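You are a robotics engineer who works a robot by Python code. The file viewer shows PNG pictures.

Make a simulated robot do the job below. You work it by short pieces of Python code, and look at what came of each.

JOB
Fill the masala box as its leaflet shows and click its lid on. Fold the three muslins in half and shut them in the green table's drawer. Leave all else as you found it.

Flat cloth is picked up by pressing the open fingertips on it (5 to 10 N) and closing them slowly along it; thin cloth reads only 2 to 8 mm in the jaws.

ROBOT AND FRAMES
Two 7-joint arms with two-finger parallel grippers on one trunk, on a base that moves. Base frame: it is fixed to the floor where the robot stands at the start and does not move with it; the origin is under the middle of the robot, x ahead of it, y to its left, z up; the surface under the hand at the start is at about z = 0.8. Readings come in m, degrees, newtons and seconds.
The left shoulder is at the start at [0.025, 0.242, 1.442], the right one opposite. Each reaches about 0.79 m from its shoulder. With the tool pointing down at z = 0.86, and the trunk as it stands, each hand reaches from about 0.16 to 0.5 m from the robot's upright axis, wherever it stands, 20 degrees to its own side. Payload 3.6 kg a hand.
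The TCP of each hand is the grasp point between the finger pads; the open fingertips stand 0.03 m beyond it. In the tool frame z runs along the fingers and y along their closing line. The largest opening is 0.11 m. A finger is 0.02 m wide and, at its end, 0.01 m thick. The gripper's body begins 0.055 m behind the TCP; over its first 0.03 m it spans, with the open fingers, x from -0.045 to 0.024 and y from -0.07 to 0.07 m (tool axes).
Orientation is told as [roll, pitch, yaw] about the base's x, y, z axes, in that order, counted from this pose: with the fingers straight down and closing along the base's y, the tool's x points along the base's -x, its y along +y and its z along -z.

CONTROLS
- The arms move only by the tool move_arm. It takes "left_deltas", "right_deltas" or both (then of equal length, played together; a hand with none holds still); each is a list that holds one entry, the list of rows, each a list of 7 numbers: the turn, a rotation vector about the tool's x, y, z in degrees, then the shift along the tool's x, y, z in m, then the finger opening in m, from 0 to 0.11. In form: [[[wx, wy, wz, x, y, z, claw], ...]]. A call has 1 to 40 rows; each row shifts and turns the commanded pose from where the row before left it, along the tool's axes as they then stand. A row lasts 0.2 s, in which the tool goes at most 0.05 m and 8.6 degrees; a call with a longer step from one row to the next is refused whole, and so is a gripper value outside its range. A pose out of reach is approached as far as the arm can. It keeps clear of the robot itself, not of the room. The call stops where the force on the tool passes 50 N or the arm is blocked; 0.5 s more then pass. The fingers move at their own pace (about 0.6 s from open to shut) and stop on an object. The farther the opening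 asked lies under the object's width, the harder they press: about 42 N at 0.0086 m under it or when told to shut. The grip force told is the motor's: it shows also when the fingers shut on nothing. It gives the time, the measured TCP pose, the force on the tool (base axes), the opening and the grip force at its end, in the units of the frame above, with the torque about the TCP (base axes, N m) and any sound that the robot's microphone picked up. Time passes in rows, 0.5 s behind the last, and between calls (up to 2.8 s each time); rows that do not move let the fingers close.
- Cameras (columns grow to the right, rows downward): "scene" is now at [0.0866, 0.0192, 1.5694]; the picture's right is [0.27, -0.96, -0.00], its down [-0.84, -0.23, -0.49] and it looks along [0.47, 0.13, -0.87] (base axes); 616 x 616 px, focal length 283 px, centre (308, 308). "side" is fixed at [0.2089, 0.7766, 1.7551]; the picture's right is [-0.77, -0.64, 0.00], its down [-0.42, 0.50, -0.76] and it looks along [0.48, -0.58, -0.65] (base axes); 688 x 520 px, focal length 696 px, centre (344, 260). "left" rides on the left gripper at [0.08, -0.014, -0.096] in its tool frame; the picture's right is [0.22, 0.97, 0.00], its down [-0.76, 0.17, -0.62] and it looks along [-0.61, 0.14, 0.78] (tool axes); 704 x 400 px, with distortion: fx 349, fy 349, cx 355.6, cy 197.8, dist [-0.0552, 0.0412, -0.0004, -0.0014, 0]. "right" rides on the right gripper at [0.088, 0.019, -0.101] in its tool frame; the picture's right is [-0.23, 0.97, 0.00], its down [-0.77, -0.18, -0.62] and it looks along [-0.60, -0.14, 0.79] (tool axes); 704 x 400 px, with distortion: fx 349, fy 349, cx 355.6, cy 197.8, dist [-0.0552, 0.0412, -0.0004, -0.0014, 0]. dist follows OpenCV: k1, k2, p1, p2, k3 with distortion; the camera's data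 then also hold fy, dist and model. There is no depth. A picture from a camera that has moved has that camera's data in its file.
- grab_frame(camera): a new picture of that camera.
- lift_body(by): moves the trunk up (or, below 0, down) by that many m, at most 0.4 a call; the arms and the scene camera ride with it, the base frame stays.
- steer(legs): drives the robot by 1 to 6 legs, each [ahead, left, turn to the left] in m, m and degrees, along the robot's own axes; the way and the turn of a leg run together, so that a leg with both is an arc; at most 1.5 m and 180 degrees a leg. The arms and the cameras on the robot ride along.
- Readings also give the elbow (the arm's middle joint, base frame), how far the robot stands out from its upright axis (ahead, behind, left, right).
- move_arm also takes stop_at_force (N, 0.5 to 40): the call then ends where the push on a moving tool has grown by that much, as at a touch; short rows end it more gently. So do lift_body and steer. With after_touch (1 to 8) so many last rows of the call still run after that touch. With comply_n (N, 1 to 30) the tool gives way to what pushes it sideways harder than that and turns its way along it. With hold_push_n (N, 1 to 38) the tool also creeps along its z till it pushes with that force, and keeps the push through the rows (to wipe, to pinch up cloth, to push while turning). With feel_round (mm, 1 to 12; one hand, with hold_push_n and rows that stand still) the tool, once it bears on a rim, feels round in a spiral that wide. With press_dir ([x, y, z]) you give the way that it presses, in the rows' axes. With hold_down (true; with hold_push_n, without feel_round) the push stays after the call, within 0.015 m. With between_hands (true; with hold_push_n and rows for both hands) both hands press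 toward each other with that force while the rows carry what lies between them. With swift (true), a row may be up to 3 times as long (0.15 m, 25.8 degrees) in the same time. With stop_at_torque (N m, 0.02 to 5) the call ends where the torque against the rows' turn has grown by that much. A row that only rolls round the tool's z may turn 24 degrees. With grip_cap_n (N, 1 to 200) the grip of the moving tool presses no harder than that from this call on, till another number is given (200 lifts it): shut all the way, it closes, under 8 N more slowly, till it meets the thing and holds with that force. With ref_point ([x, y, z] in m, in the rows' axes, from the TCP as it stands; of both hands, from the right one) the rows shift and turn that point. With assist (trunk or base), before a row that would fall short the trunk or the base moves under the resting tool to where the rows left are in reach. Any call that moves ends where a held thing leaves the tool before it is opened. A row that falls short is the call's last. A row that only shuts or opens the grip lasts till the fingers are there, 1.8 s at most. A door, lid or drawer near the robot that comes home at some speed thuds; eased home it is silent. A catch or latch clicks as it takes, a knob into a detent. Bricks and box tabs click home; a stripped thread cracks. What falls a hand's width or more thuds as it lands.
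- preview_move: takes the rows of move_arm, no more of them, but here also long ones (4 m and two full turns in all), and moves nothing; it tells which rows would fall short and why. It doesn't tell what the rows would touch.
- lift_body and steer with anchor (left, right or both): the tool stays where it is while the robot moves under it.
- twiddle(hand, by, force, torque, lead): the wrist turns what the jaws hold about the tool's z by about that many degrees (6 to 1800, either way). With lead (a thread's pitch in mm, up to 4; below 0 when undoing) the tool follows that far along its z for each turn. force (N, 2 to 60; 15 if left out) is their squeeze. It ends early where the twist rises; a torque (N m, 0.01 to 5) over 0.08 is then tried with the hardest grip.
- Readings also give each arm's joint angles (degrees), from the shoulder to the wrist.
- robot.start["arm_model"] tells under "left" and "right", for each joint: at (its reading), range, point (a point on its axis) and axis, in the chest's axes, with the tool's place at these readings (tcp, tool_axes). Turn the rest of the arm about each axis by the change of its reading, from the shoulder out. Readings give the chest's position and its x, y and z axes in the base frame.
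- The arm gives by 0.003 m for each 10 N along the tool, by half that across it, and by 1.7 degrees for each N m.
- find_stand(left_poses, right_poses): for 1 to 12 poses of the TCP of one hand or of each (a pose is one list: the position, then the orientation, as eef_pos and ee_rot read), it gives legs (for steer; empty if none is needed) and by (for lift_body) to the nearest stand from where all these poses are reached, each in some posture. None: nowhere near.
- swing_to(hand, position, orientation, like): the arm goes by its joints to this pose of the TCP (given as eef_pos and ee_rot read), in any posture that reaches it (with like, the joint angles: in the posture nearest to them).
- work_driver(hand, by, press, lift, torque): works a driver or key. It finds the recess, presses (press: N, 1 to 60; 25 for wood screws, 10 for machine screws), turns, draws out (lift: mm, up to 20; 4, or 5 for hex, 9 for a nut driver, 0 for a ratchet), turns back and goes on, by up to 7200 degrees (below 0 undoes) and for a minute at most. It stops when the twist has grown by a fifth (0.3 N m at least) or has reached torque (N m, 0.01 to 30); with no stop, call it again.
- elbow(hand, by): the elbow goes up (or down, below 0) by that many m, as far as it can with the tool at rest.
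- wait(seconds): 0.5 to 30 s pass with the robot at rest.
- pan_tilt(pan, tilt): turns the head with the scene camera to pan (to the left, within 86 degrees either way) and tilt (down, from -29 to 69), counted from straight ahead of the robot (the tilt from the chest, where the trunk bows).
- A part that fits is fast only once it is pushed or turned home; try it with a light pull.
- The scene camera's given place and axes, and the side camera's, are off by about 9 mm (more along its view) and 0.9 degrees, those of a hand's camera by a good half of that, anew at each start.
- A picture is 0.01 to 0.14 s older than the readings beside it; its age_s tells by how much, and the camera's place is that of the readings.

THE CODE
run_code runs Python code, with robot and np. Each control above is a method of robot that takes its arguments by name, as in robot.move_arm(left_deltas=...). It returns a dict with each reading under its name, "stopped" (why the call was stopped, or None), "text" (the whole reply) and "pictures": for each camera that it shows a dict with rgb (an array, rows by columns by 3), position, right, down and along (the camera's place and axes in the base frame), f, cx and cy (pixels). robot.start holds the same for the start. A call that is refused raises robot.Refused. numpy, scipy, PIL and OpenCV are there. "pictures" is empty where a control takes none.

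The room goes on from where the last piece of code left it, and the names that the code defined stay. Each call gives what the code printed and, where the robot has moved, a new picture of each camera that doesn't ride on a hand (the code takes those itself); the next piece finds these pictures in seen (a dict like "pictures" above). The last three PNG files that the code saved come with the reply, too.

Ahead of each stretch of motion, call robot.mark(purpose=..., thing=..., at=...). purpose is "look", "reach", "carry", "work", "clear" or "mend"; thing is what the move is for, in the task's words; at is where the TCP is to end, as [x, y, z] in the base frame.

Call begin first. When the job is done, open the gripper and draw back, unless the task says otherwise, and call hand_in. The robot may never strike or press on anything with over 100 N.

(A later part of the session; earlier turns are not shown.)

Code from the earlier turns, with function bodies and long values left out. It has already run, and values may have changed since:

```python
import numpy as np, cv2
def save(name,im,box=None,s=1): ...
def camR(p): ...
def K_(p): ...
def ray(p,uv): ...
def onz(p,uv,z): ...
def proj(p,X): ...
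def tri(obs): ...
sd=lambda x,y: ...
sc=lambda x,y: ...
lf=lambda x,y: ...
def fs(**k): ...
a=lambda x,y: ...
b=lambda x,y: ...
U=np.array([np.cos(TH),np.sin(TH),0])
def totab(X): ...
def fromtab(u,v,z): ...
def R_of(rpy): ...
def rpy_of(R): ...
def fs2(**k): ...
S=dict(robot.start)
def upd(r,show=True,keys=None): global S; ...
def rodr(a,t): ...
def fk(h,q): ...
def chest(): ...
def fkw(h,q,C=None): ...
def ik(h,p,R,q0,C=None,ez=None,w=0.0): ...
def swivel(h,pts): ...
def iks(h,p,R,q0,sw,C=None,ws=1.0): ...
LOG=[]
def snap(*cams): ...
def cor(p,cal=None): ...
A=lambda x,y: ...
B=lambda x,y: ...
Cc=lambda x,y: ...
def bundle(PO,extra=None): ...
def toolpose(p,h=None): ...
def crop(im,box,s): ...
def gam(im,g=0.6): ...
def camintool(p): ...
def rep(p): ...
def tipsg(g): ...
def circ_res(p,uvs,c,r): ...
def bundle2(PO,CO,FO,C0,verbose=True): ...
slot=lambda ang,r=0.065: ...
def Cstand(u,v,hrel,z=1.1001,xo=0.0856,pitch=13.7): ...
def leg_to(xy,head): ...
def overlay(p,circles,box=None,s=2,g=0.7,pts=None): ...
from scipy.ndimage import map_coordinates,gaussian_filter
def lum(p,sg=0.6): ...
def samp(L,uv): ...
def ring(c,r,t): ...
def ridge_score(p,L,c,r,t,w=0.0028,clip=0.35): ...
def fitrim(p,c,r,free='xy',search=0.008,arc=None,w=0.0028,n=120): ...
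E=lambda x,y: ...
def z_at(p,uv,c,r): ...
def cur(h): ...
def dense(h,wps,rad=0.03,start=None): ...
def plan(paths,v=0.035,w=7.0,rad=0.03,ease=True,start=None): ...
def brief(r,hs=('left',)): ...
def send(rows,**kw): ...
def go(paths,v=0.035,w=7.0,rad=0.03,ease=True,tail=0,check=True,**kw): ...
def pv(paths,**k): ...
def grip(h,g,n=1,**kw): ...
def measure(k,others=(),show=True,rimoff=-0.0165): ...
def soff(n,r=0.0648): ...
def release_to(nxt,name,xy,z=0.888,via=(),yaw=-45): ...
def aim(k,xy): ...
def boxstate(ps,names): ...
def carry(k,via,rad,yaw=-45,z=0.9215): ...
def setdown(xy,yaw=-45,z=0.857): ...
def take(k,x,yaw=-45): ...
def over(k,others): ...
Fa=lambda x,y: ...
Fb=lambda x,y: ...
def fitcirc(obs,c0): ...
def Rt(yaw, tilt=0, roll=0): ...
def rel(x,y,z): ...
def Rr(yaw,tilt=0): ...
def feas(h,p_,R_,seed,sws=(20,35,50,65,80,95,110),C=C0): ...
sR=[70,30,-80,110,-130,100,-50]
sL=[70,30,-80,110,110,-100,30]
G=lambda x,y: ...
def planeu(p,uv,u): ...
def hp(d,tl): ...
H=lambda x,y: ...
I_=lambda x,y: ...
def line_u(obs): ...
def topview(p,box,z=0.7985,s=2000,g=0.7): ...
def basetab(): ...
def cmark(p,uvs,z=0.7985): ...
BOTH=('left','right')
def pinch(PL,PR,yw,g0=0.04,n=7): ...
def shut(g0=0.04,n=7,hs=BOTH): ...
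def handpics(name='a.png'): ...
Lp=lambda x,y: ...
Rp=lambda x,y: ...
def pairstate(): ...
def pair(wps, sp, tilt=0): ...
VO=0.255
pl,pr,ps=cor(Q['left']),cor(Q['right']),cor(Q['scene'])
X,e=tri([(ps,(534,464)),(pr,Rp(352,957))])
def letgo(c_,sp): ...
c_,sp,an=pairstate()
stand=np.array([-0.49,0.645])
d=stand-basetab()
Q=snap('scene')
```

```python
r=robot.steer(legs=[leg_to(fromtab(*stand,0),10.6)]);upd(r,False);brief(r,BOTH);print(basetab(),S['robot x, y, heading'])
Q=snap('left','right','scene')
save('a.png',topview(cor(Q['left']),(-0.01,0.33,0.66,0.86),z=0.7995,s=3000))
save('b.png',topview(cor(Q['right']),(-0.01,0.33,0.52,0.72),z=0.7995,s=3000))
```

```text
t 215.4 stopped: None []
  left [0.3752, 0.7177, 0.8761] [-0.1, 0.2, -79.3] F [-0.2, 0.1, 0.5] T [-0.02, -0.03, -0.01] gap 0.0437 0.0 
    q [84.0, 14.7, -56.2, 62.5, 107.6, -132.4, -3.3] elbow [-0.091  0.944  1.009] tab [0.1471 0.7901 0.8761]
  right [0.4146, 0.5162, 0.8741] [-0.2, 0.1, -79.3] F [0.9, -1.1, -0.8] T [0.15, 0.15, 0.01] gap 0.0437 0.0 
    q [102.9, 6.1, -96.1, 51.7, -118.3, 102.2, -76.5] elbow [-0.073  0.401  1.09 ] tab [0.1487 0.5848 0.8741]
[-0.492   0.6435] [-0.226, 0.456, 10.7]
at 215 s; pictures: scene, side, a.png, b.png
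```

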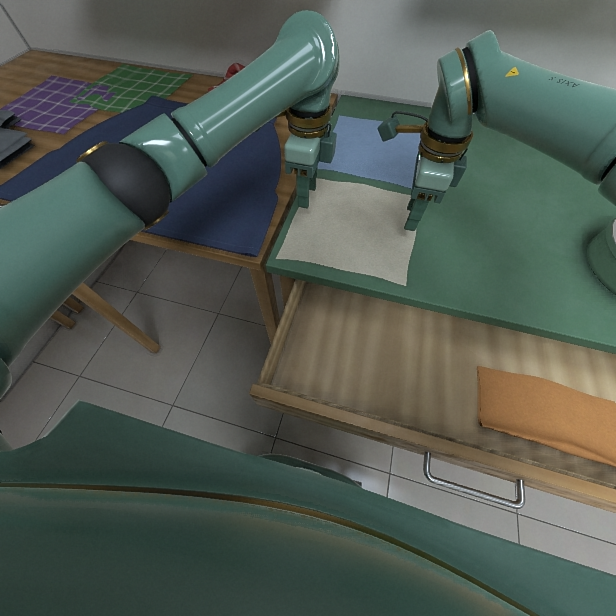

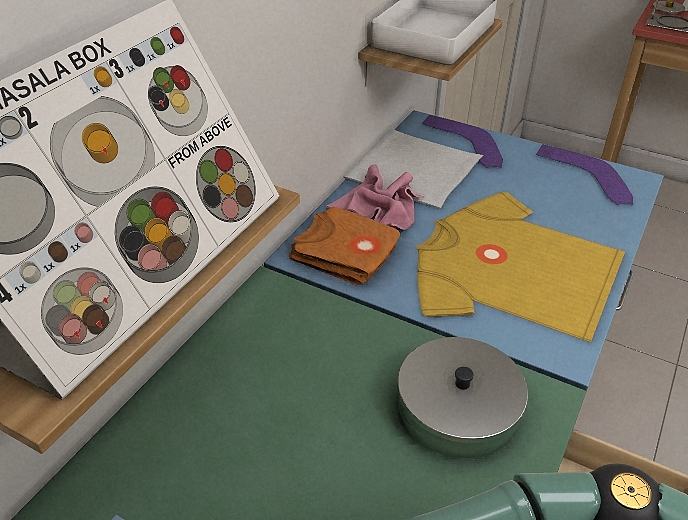

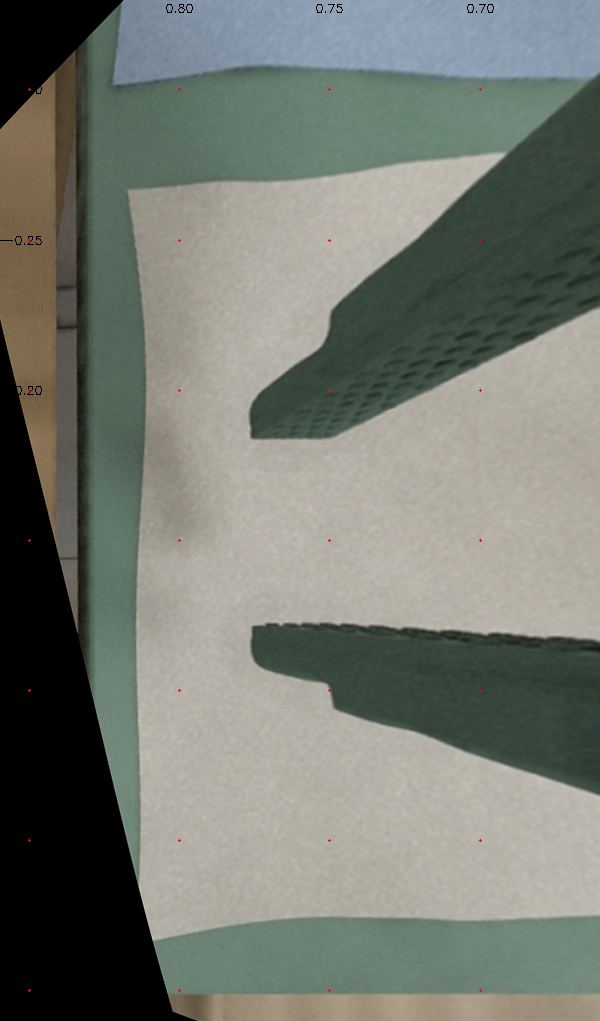

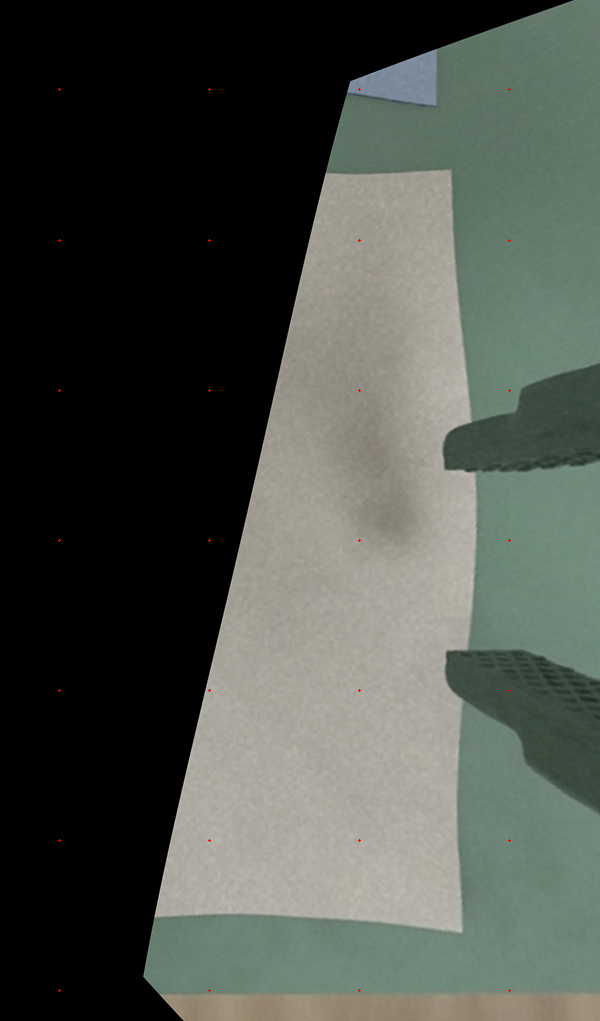

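```python
PL,PR=(0.146,0.790),(0.148,0.585)
pinch(PL,PR,-89.5,0.05,8)
if min(S['left_contact_force'][2],S['right_contact_force'][2])>4: shut(0.05,8)
Q=handpics()
```

```text
t 217.3 stopped: None ["left joints allow a turn about the tool's z of: [160.0, -180.0]", "right joints allow a turn about the tool's z of: [260.0, -100.0]"]
  left [0.3739, 0.7179, 0.8357] [-0.2, -0.3, -78.7] F [0.3, 0.0, -0.4] T [-0.01, 0.03, 0.0] gap 0.0496 0.1 
    q [79.7, 14.4, -55.7, 61.5, 100.7, -126.2, -8.1] elbow [-0.098  0.942  0.987] tab [0.1458 0.7906 0.8357]
  right [0.414, 0.5165, 0.8361] [0.0, 0.2, -78.8] F [0.7, -0.9, -0.4] T [0.14, 0.13, 0.03] gap 0.0496 0.1 
    q [98.9, 5.6, -96.5, 50.4, -119.0, 97.9, -75.4] elbow [-0.075  0.404  1.068] tab [0.1482 0.5852 0.8361]
t 218.5 stopped: None ['left_mean force: [-1.01, 0.28, 5.36]', 'right_mean force: [2.29, -0.43, 5.2]', "left joints allow a turn about the tool's z of: [160.0, -180.0]", "right joints allow a turn about the tool's z of: [260.0, -100.0]"]
  left [0.374, 0.7173, 0.8319] [0.1, -0.2, -78.7] F [-2.2, 0.6, 9.7] T [0.14, 0.03, 0.03] gap 0.0496 0.1 
    q [79.3, 14.0, -55.6, 60.8, 99.4, -125.1, -9.1] elbow [-0.099  0.94   0.985] tab [0.1458 0.79   0.8319]
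  right [0.4133, 0.5161, 0.8331] [0.3, 0.2, -78.8] F [3.3, -0.2, 8.6] T [0.07, 0.14, 0.03] gap 0.0496 0.2 
    q [98.5, 5.5, -96.5, 50.1, -119.1, 97.3, -75.4] elbow [-0.075  0.404  1.066] tab [0.1474 0.585  0.8331]
t 224.9 stopped: None ['left_mean force: [-1.05, -0.41, 7.97]', 'right_mean force: [0.05, -1.41, 7.95]', "left joints allow a turn about the tool's z of: [160.0, -180.0]", "right joints allow a turn about the tool's z of: [260.0, -100.0]"]
  left [0.3738, 0.7168, 0.8319] [0.2, -0.1, -79.0] F [-1.5, -1.3, 8.4] T [0.03, 0.08, 0.01] gap 0.0019 42.0 
    q [79.3, 14.0, -55.7, 61.0, 99.3, -125.1, -9.2] elbow [-0.099  0.94   0.985] tab [0.1455 0.7895 0.8319]
  right [0.4121, 0.5168, 0.8329] [0.4, -0.2, -78.9] F [0.3, -1.2, 7.8] T [0.06, 0.19, 0.0] gap 0.0019 41.7 
    q [98.6, 5.3, -96.8, 50.3, -119.2, 97.4, -74.8] elbow [-0.075  0.405  1.066] tab [0.1464 0.5859 0.8329]
at 225 s; pictures: scene, side, a.png
```

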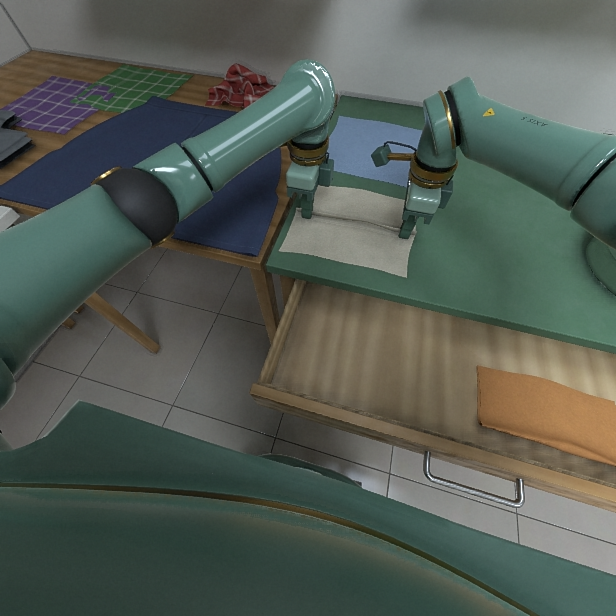

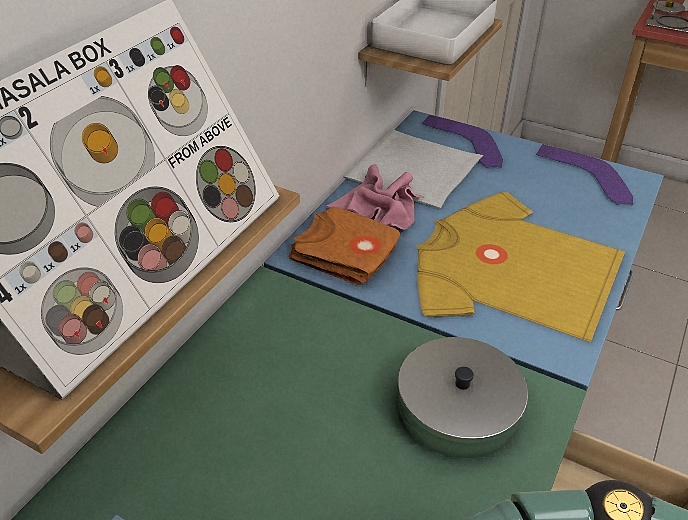

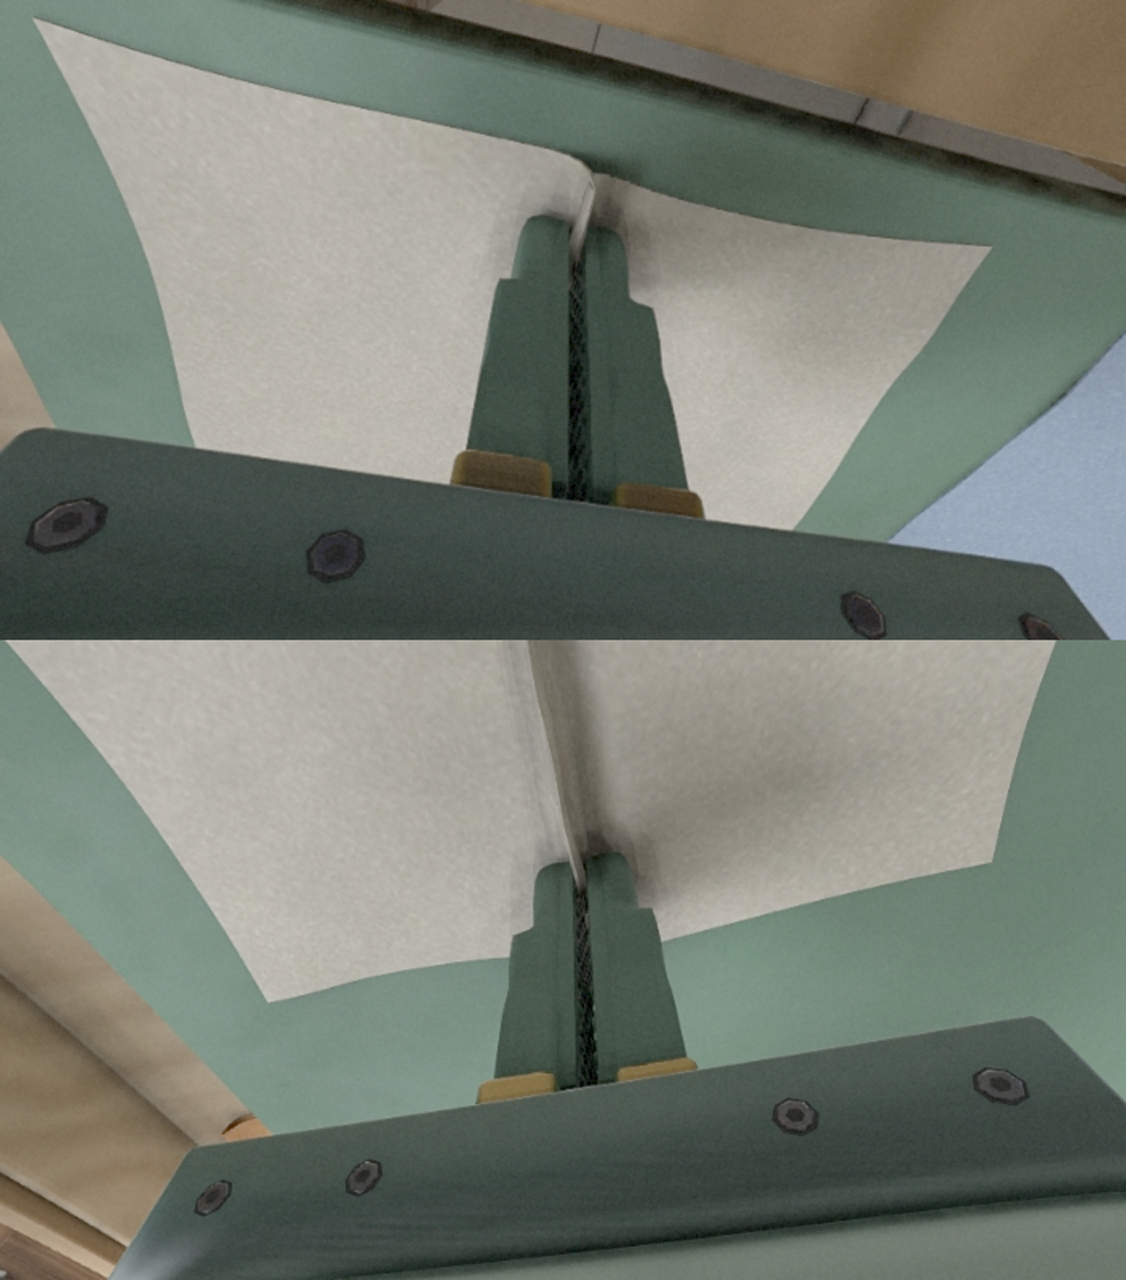

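```python
pl,pr=cor(Q['left']),cor(Q['right'])
print('L',totab(onz(pl,[Lp(34,17),Lp(992,247)],0.7995)),'R',totab(onz(pr,[Rp(268,1002),Rp(993,862)],0.7995)))
c_,sp,an=pairstate();print(c_,sp,an);VW=0.575
robot.mark(purpose='work',thing="fold the white muslin in half",at=fromtab(c_[0],c_[1],0.96).tolist())
go(pair([(c_[0],c_[1],0.963,an),(-0.035,VW,0.955,0),(-0.035,VW,0.90,0)],sp),v=0.025,rad=[0.025,0.025])
Q=handpics()
```

```text
L [[0.0343 0.8166 0.7995]
 [0.2484 0.8171 0.7995]] R [[0.0379 0.5669 0.7995]
 [0.2553 0.5689 0.7995]]
[0.1459 0.6877 0.8324] 0.20363420636032636 0.2408934229649135
t 229.0 stopped: None ["left joints allow a turn about the tool's z of: [230.0, -190.0]", "right joints allow a turn about the tool's z of: [250.0, -130.0]"]
  left [0.2185, 0.5726, 0.896] [-0.3, 0.0, -79.3] F [-0.2, -0.7, -0.1] T [0.05, -0.04, 0.0] gap 0.0019 41.9 
    q [88.6, 17.1, -74.8, 105.0, 126.3, -130.7, 42.3] elbow [-0.088  0.953  1.024] tab [-0.0337  0.6763  0.896 ]
  right [0.2563, 0.3716, 0.8961] [-0.5, 0.1, -79.3] F [0.5, -0.4, -0.7] T [0.14, 0.1, 0.02] gap 0.0019 41.5 
    q [105.9, 44.9, -94.4, 117.9, -122.6, 105.0, -50.3] elbow [-0.145  0.205  1.103] tab [-0.0335  0.4718  0.8961]
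at 230 s; pictures: scene, side, a.png
```

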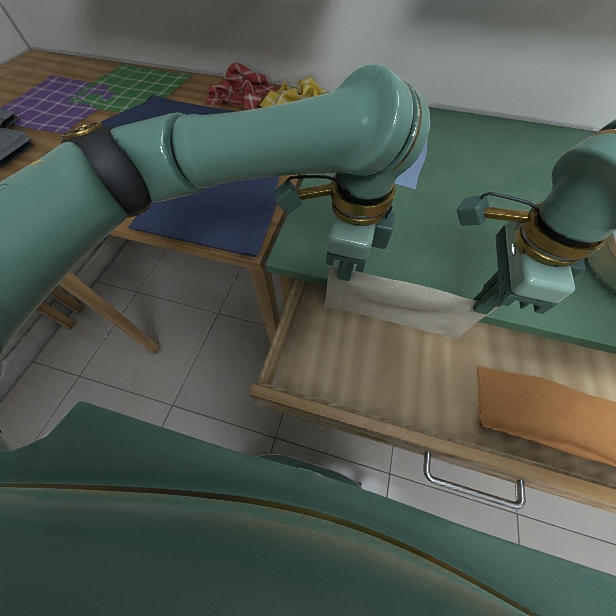

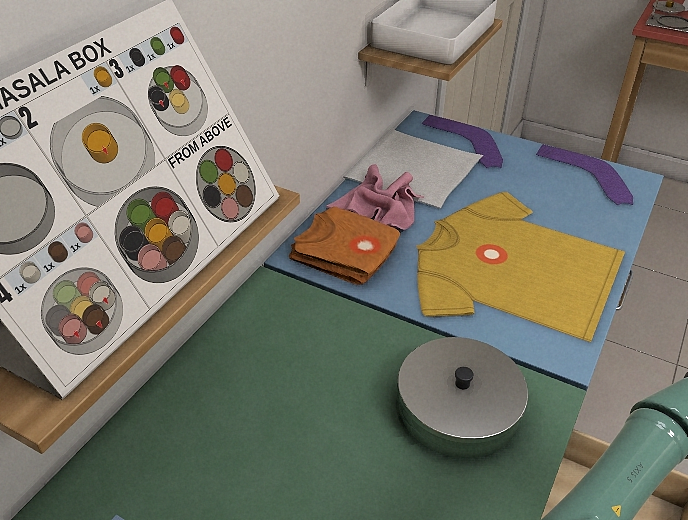

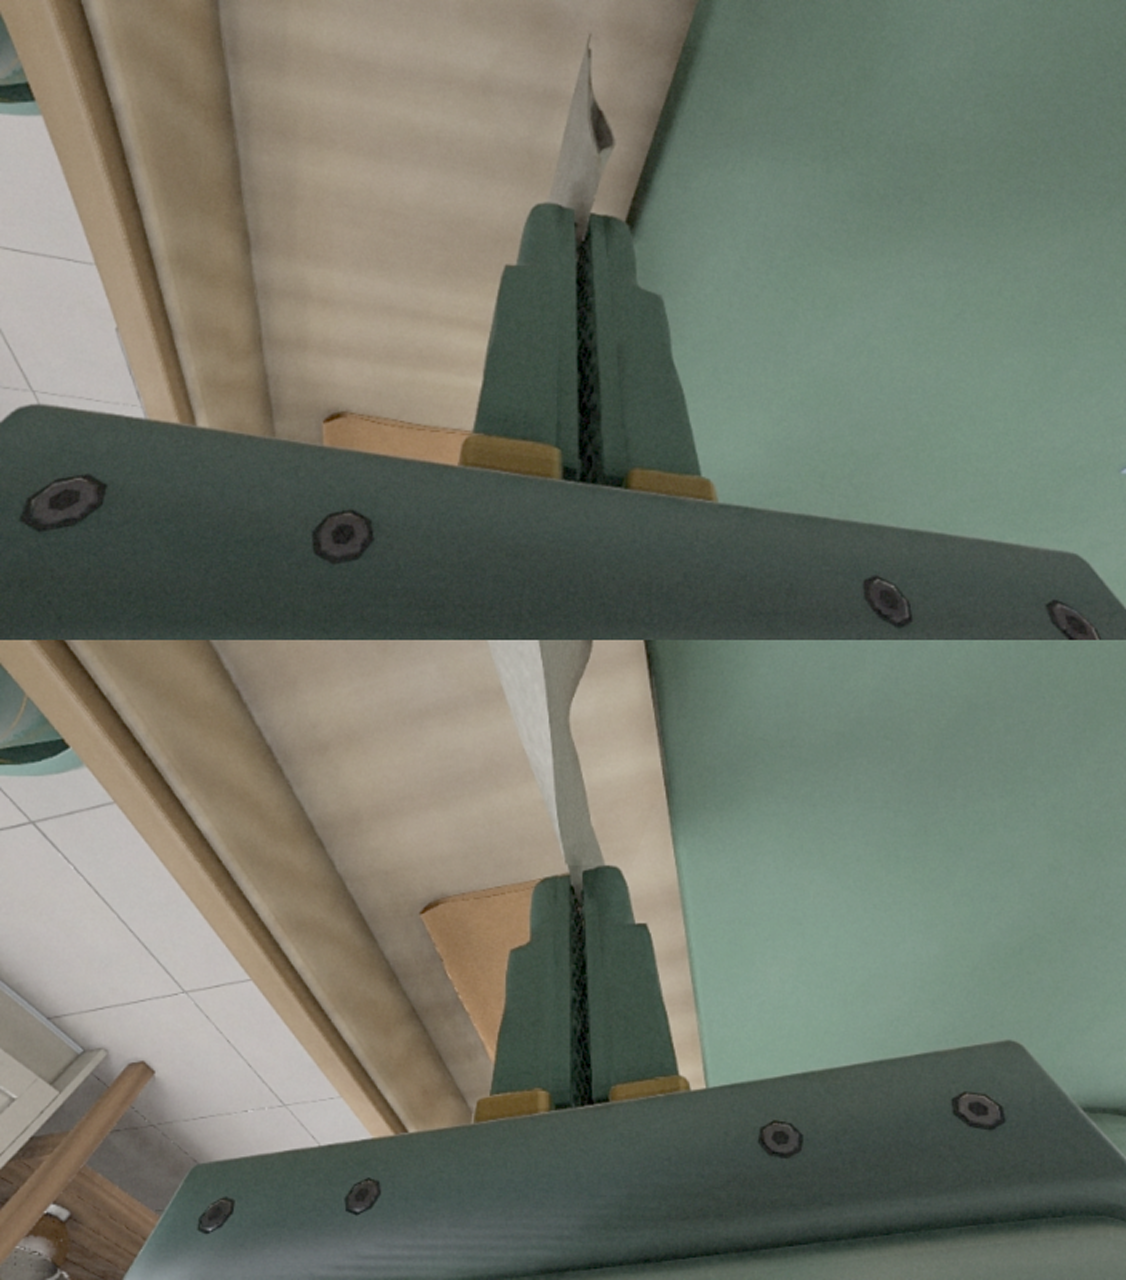

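```python
robot.mark(purpose='carry',thing="folded white muslin into the drawer",at=fromtab(-0.148,VW,0.727).tolist())
go(pair([(-0.028,VW,0.838,0),(-0.055,VW,0.81,0),(-0.148,VW,0.727,0)],sp),v=0.016,rad=[0.012,0.02])
Q=handpics()
C=Cstand(-0.41,0.6435,0)
for tl in (20,24):
  for u_ in (0.322,0.12):
    R=Rt(-90,tl);off=R@np.array([0,-0.008,0.033])
    for h,v_,sd_ in (('left',0.795,sL),('right',0.605,sR)):
        print(tl,u_,h,(off@U).round(3),feas(h,fromtab(u_,v_,0.799)-off,R,sd_,C=C))
```

```text
t 234.1 stopped: None ["left joints allow a turn about the tool's z of: [210.0, -120.0]", "right joints allow a turn about the tool's z of: [210.0, -180.0]"]
  left [0.1058, 0.5537, 0.7268] [0.1, 0.3, -79.2] F [-0.1, -0.5, -0.3] T [0.06, -0.03, 0.0] gap 0.0019 42.0 
    q [60.5, 19.6, -84.0, 116.7, 92.0, -123.1, 44.5] elbow [-0.163  0.965  0.892] tab [-0.1479  0.6785  0.7268]
  right [0.1439, 0.3534, 0.7274] [0.0, 0.2, -79.3] F [0.6, -0.8, -0.5] T [0.15, 0.09, 0.01] gap 0.0019 42.4 
    q [81.9, 46.5, -106.9, 130.2, -150.2, 90.7, -26.8] elbow [-0.172  0.198  1.002] tab [-0.1473  0.4746  0.7274]
20 0.322 left 0.004 sw ok [20, 35, 50, 65, 80, 95, 110] best 95 margin 36 q [ 98.  14. -96.  48. 100. -75. -31.] elbow [0.21 0.83 1.06]
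20 0.322 right 0.004 sw ok [65, 80, 95, 110] best 80 margin 13 q [  94.  -10.  -83.   22. -135.   79.  -79.] elbow [0.28 0.39 1.05]
20 0.12 left 0.004 sw ok [20, 35, 50, 65, 80, 95, 110] best 95 margin 30 q [  99.   39. -100.  114.   87.  -89.   16.] elbow [0.13 0.95 1.07]
20 0.12 right 0.004 sw ok [80, 95, 110] best 110 margin 31 q [ 111.   16. -114.  103. -132.   79.  -18.] elbow [0.31 0.25 1.12]
24 0.322 left 0.006 sw ok [20, 35, 50, 65, 80, 95, 110] best 95 margin 39 q [ 97.  17. -97.  55.  93. -72. -26.] elbow [0.2  0.85 1.06]
24 0.322 right 0.006 sw ok [65, 80, 95, 110] best 80 margin 20 q [  92.   -3.  -84.   37. -141.   79.  -69.] elbow [0.29 0.35 1.04]
24 0.12 left 0.006 sw ok [20, 35, 50, 65, 80, 95, 110] best 110 margin 27 q [ 113.   36. -119.  117.   81.  -75.   22.] elbow [0.14 0.94 1.13]
24 0.12 right 0.006 sw ok [95, 110] best 110 margin 25 q [ 111.   16. -115.  106. -139.   80.  -14.] elbow [0.31 0.25 1.12]
at 234 s; pictures: scene, side, a.png
```

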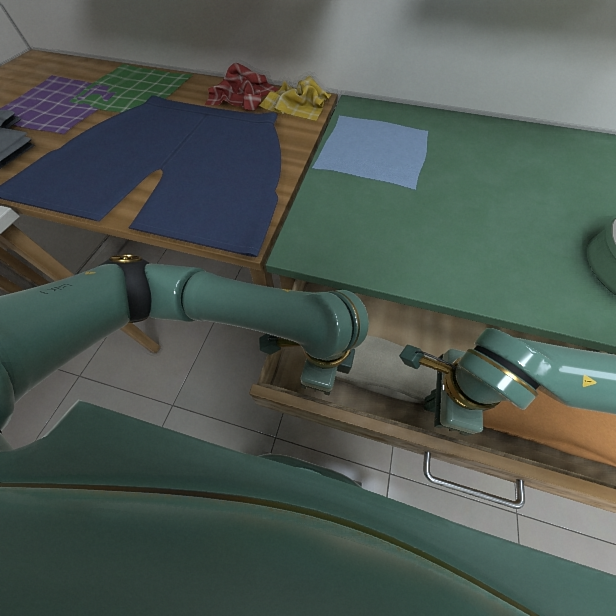

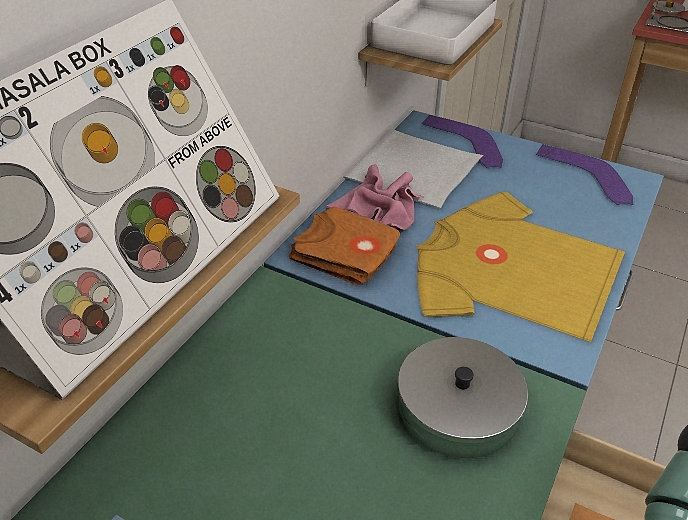

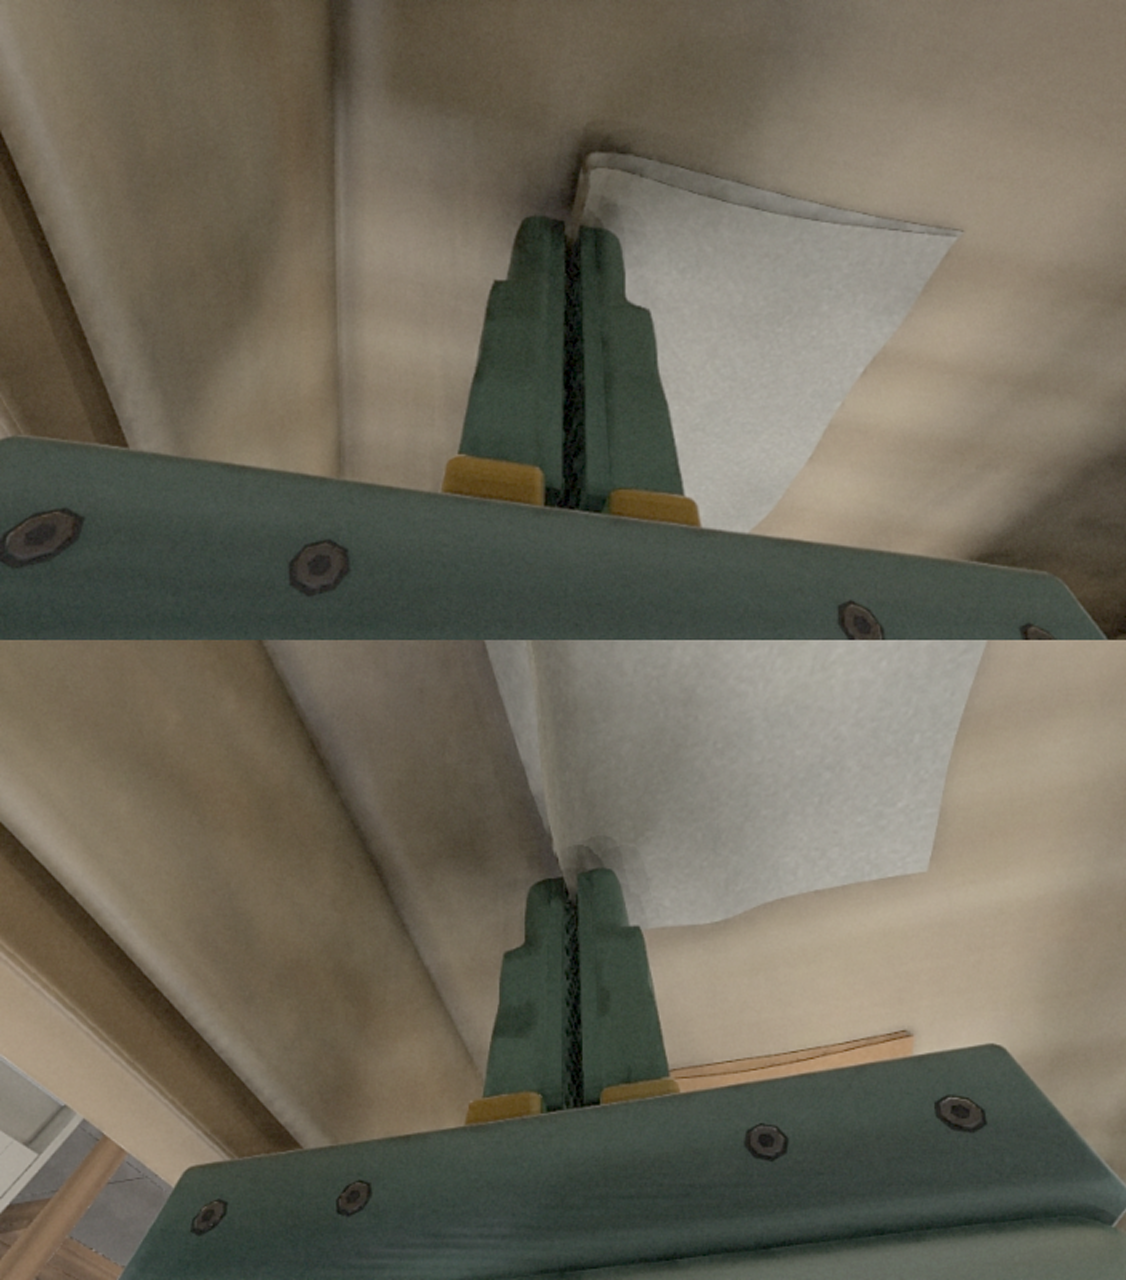

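```python
save('a.png',gam(Q['right']['rgb'],0.8),(280,0,680,220),3.4)
save('b.png',gam(Q['scene']['rgb']),(300,300,480,440),7)
save('c.png',gam(Q['left']['rgb'],0.8),(330,60,680,340),3.4)
pl,pr=cor(Q['left']),cor(Q['right'])
print(totab(onz(pl,Lp(961,233),0.69)),totab(onz(pr,Rp(928,871),0.69)))
```

```text
[-0.0513  0.7059  0.69  ] [-0.0506  0.46    0.69  ]
at 234 s; pictures: a.png, b.png, c.png
```

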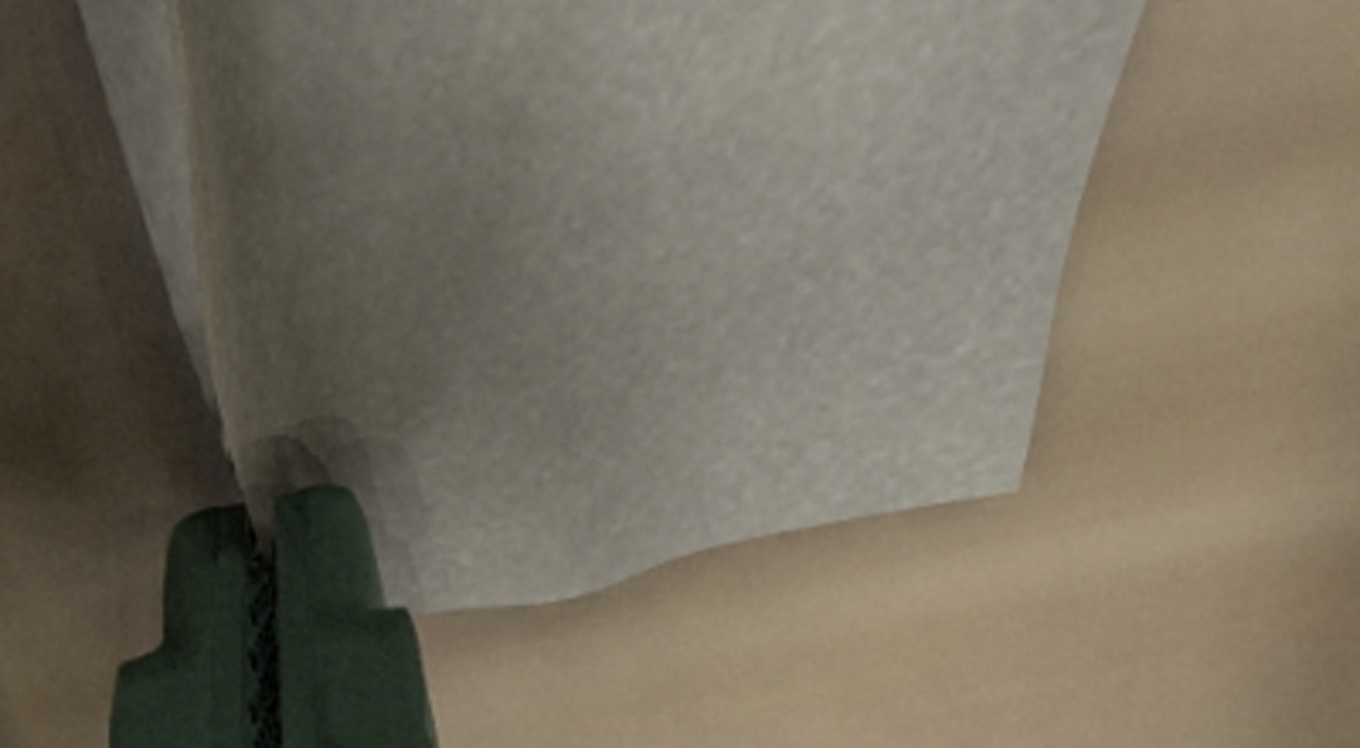

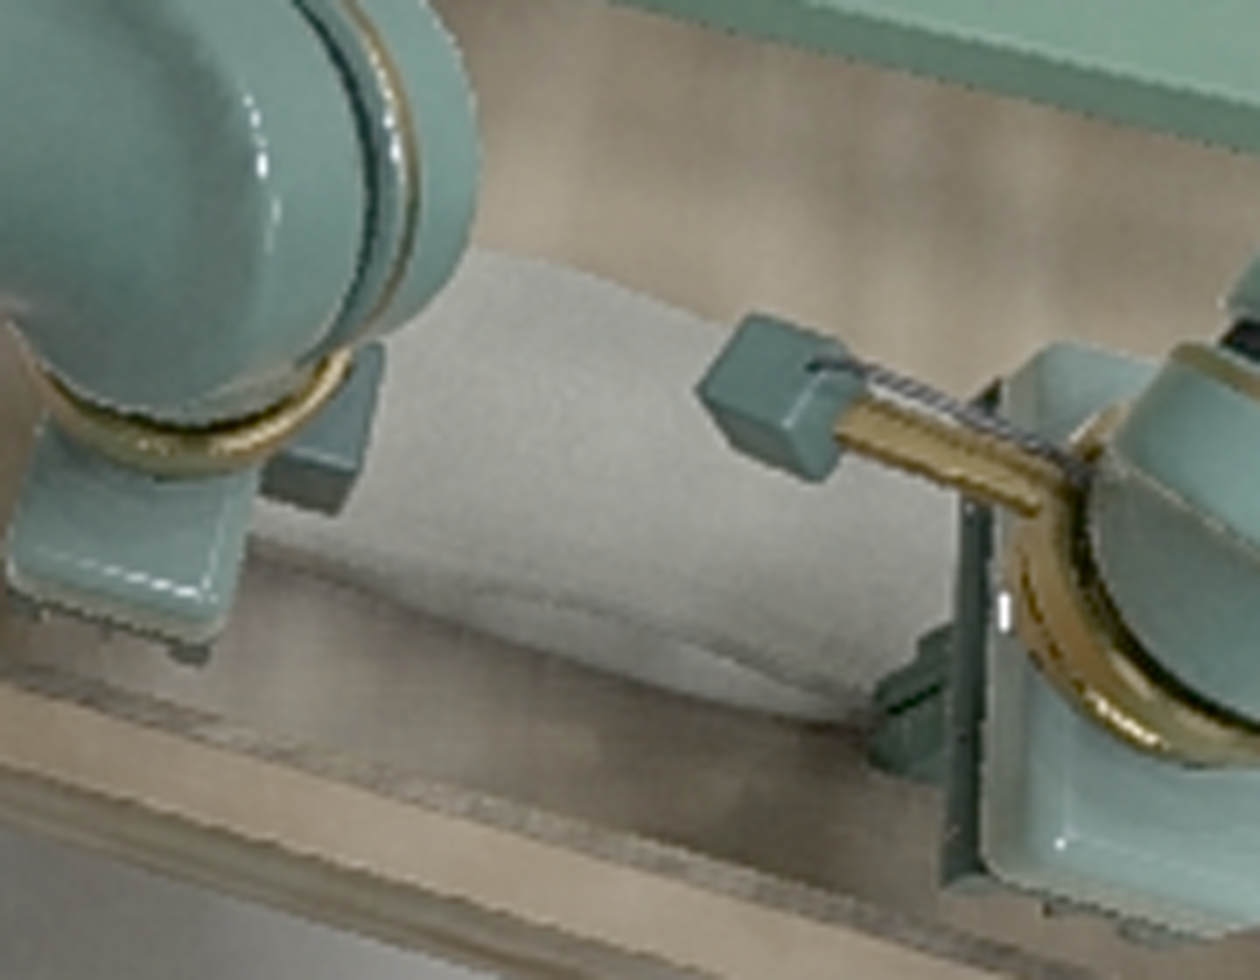

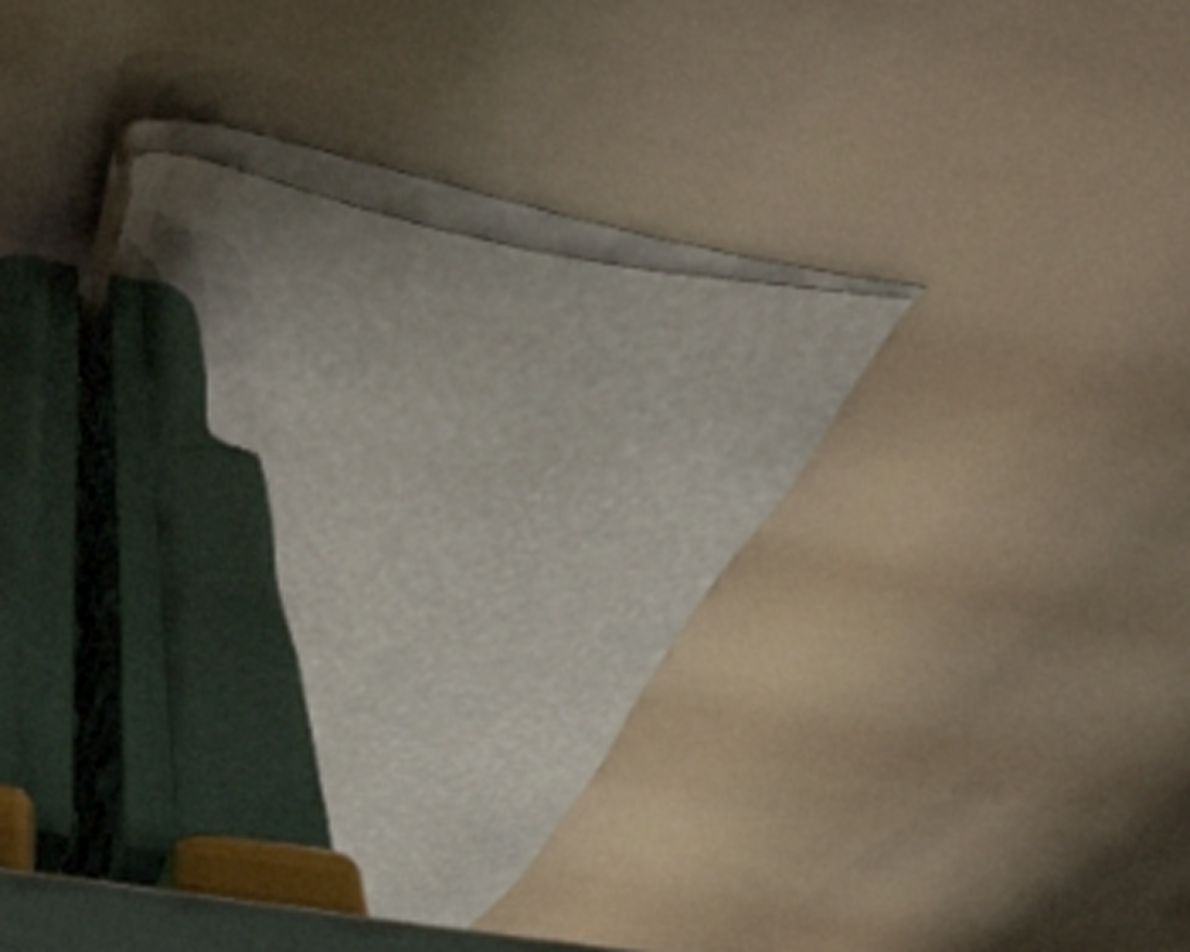

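```python
idx=[p['id'] for p in LOG if p['cam']=='right' and p['S']['right_eef_pos'][2]<0.74];print(idx)
def enh(p,box,s,lo=5,hi=99):
    g=gaussian_filter(p['rgb'].astype(float).mean(2),1.3)[box[1]:box[3],box[0]:box[2]];a_,b_=np.percentile(g,[lo,hi])
    g=np.clip((g-a_)/(b_-a_),0,1);return cv2.resize(cv2.applyColorMap((g*255).astype(np.uint8),cv2.COLORMAP_TURBO)[...,::-1],None,fx=s,fy=s)
save('a.png',np.vstack([enh(LOG[i],(290,0,660,200),3,20) for i in (idx[0],idx[-1])]))
for i in (idx[0],idx[-1]):
    p=cor(LOG[i]);t=totab(p['S']['right_eef_pos'])
    im=p['rgb'].astype(float);g=gaussian_filter(im[...,2] if i==idx[-1] else im[...,0]-im[...,2],1)
    pts=[]
    for x_ in range(405,580,15):
        col=g[120:200,x_];y=120+np.argmin(np.gradient(col))+0.5;pts.append((totab(onz(p,(x_,y),0.69))-t)[:2]*1000)
    print(np.round(pts,1).tolist())
```

```text
[67, 80]
[[17.9, -14.4], [25.0, -14.3], [32.0, -13.6], [39.0, -13.5], [45.9, -12.9], [52.7, -12.2], [59.4, -12.1], [66.0, -12.0], [72.7, -11.9], [79.2, -11.9], [85.7, -11.8], [92.1, -11.7]]
[[17.3, -16.4], [24.4, -16.9], [31.4, -17.9], [38.4, -18.4], [45.5, -16.5], [52.5, -14.8], [59.3, -14.1], [66.0, -14.0], [72.7, -13.9], [79.3, -13.8], [85.9, -14.3], [92.4, -14.2]]
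at 234 s; pictures: a.png
```

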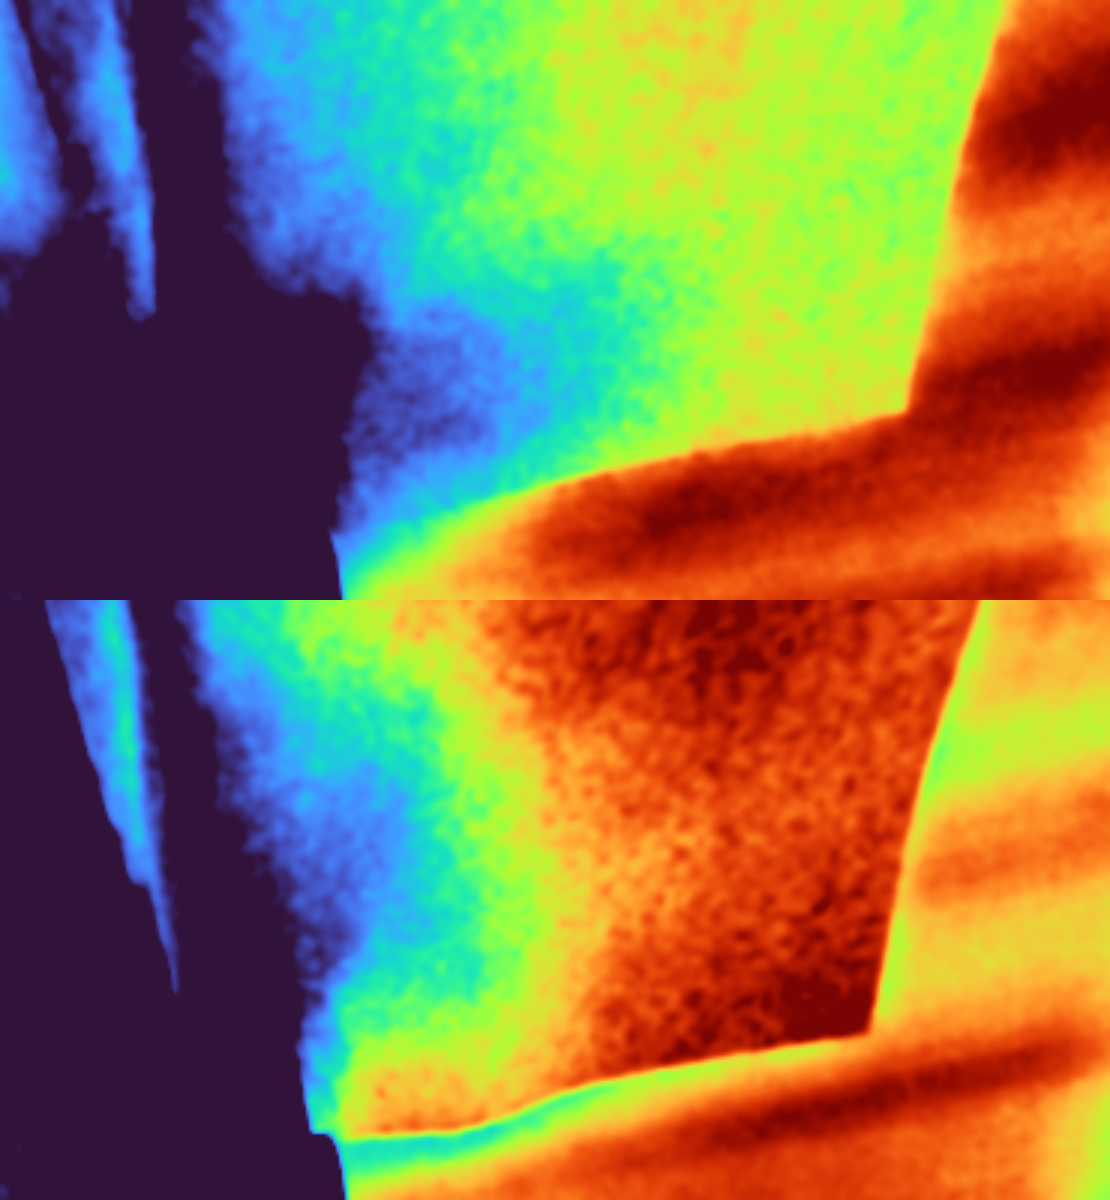

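```python
go(pair([(-0.160,VW,0.728,0)],sp+0.001),v=0.005,ease=False)
Q=handpics()
pl,pr=cor(Q['left']),cor(Q['right'])
t=totab(S['right_eef_pos']);g=gaussian_filter(pr['rgb'][...,2].astype(float),1);pts=[]
for x_ in range(405,590,15):
    col=g[120:200,x_];y=120+np.argmin(np.gradient(col))+0.5;pts.append((totab(onz(pr,(x_,y),0.69))-t)[:2]*1000)
print(np.round(pts,1).tolist())
```

```text
t 235.2 stopped: None ["left joints allow a turn about the tool's z of: [220.0, -120.0]", "right joints allow a turn about the tool's z of: [210.0, -180.0]"]
  left [0.0943, 0.5501, 0.728] [0.3, -0.2, -79.7] F [0.4, -0.4, -0.1] T [0.02, 0.04, 0.01] gap 0.0019 41.3 
    q [59.4, 19.6, -84.3, 118.8, 91.5, -124.2, 46.2] elbow [-0.167  0.965  0.887] tab [-0.1599  0.6771  0.728 ]
  right [0.1316, 0.3491, 0.7275] [0.3, -0.3, -79.8] F [0.7, -0.6, -0.4] T [0.14, 0.11, 0.02] gap 0.0019 42.1 
    q [81.4, 46.9, -108.0, 132.5, -152.8, 92.0, -24.6] elbow [-0.174  0.196  1.   ] tab [-0.1602  0.4726  0.7275]
[[17.6, -16.4], [24.7, -16.9], [31.7, -18.1], [38.8, -18.0], [45.9, -16.9], [52.8, -14.6], [59.6, -14.0], [66.4, -13.5], [73.0, -13.5], [79.7, -13.5], [86.2, -13.4], [92.8, -14.0], [97.7, -4.2]]
at 235 s; pictures: scene, side, a.png
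```

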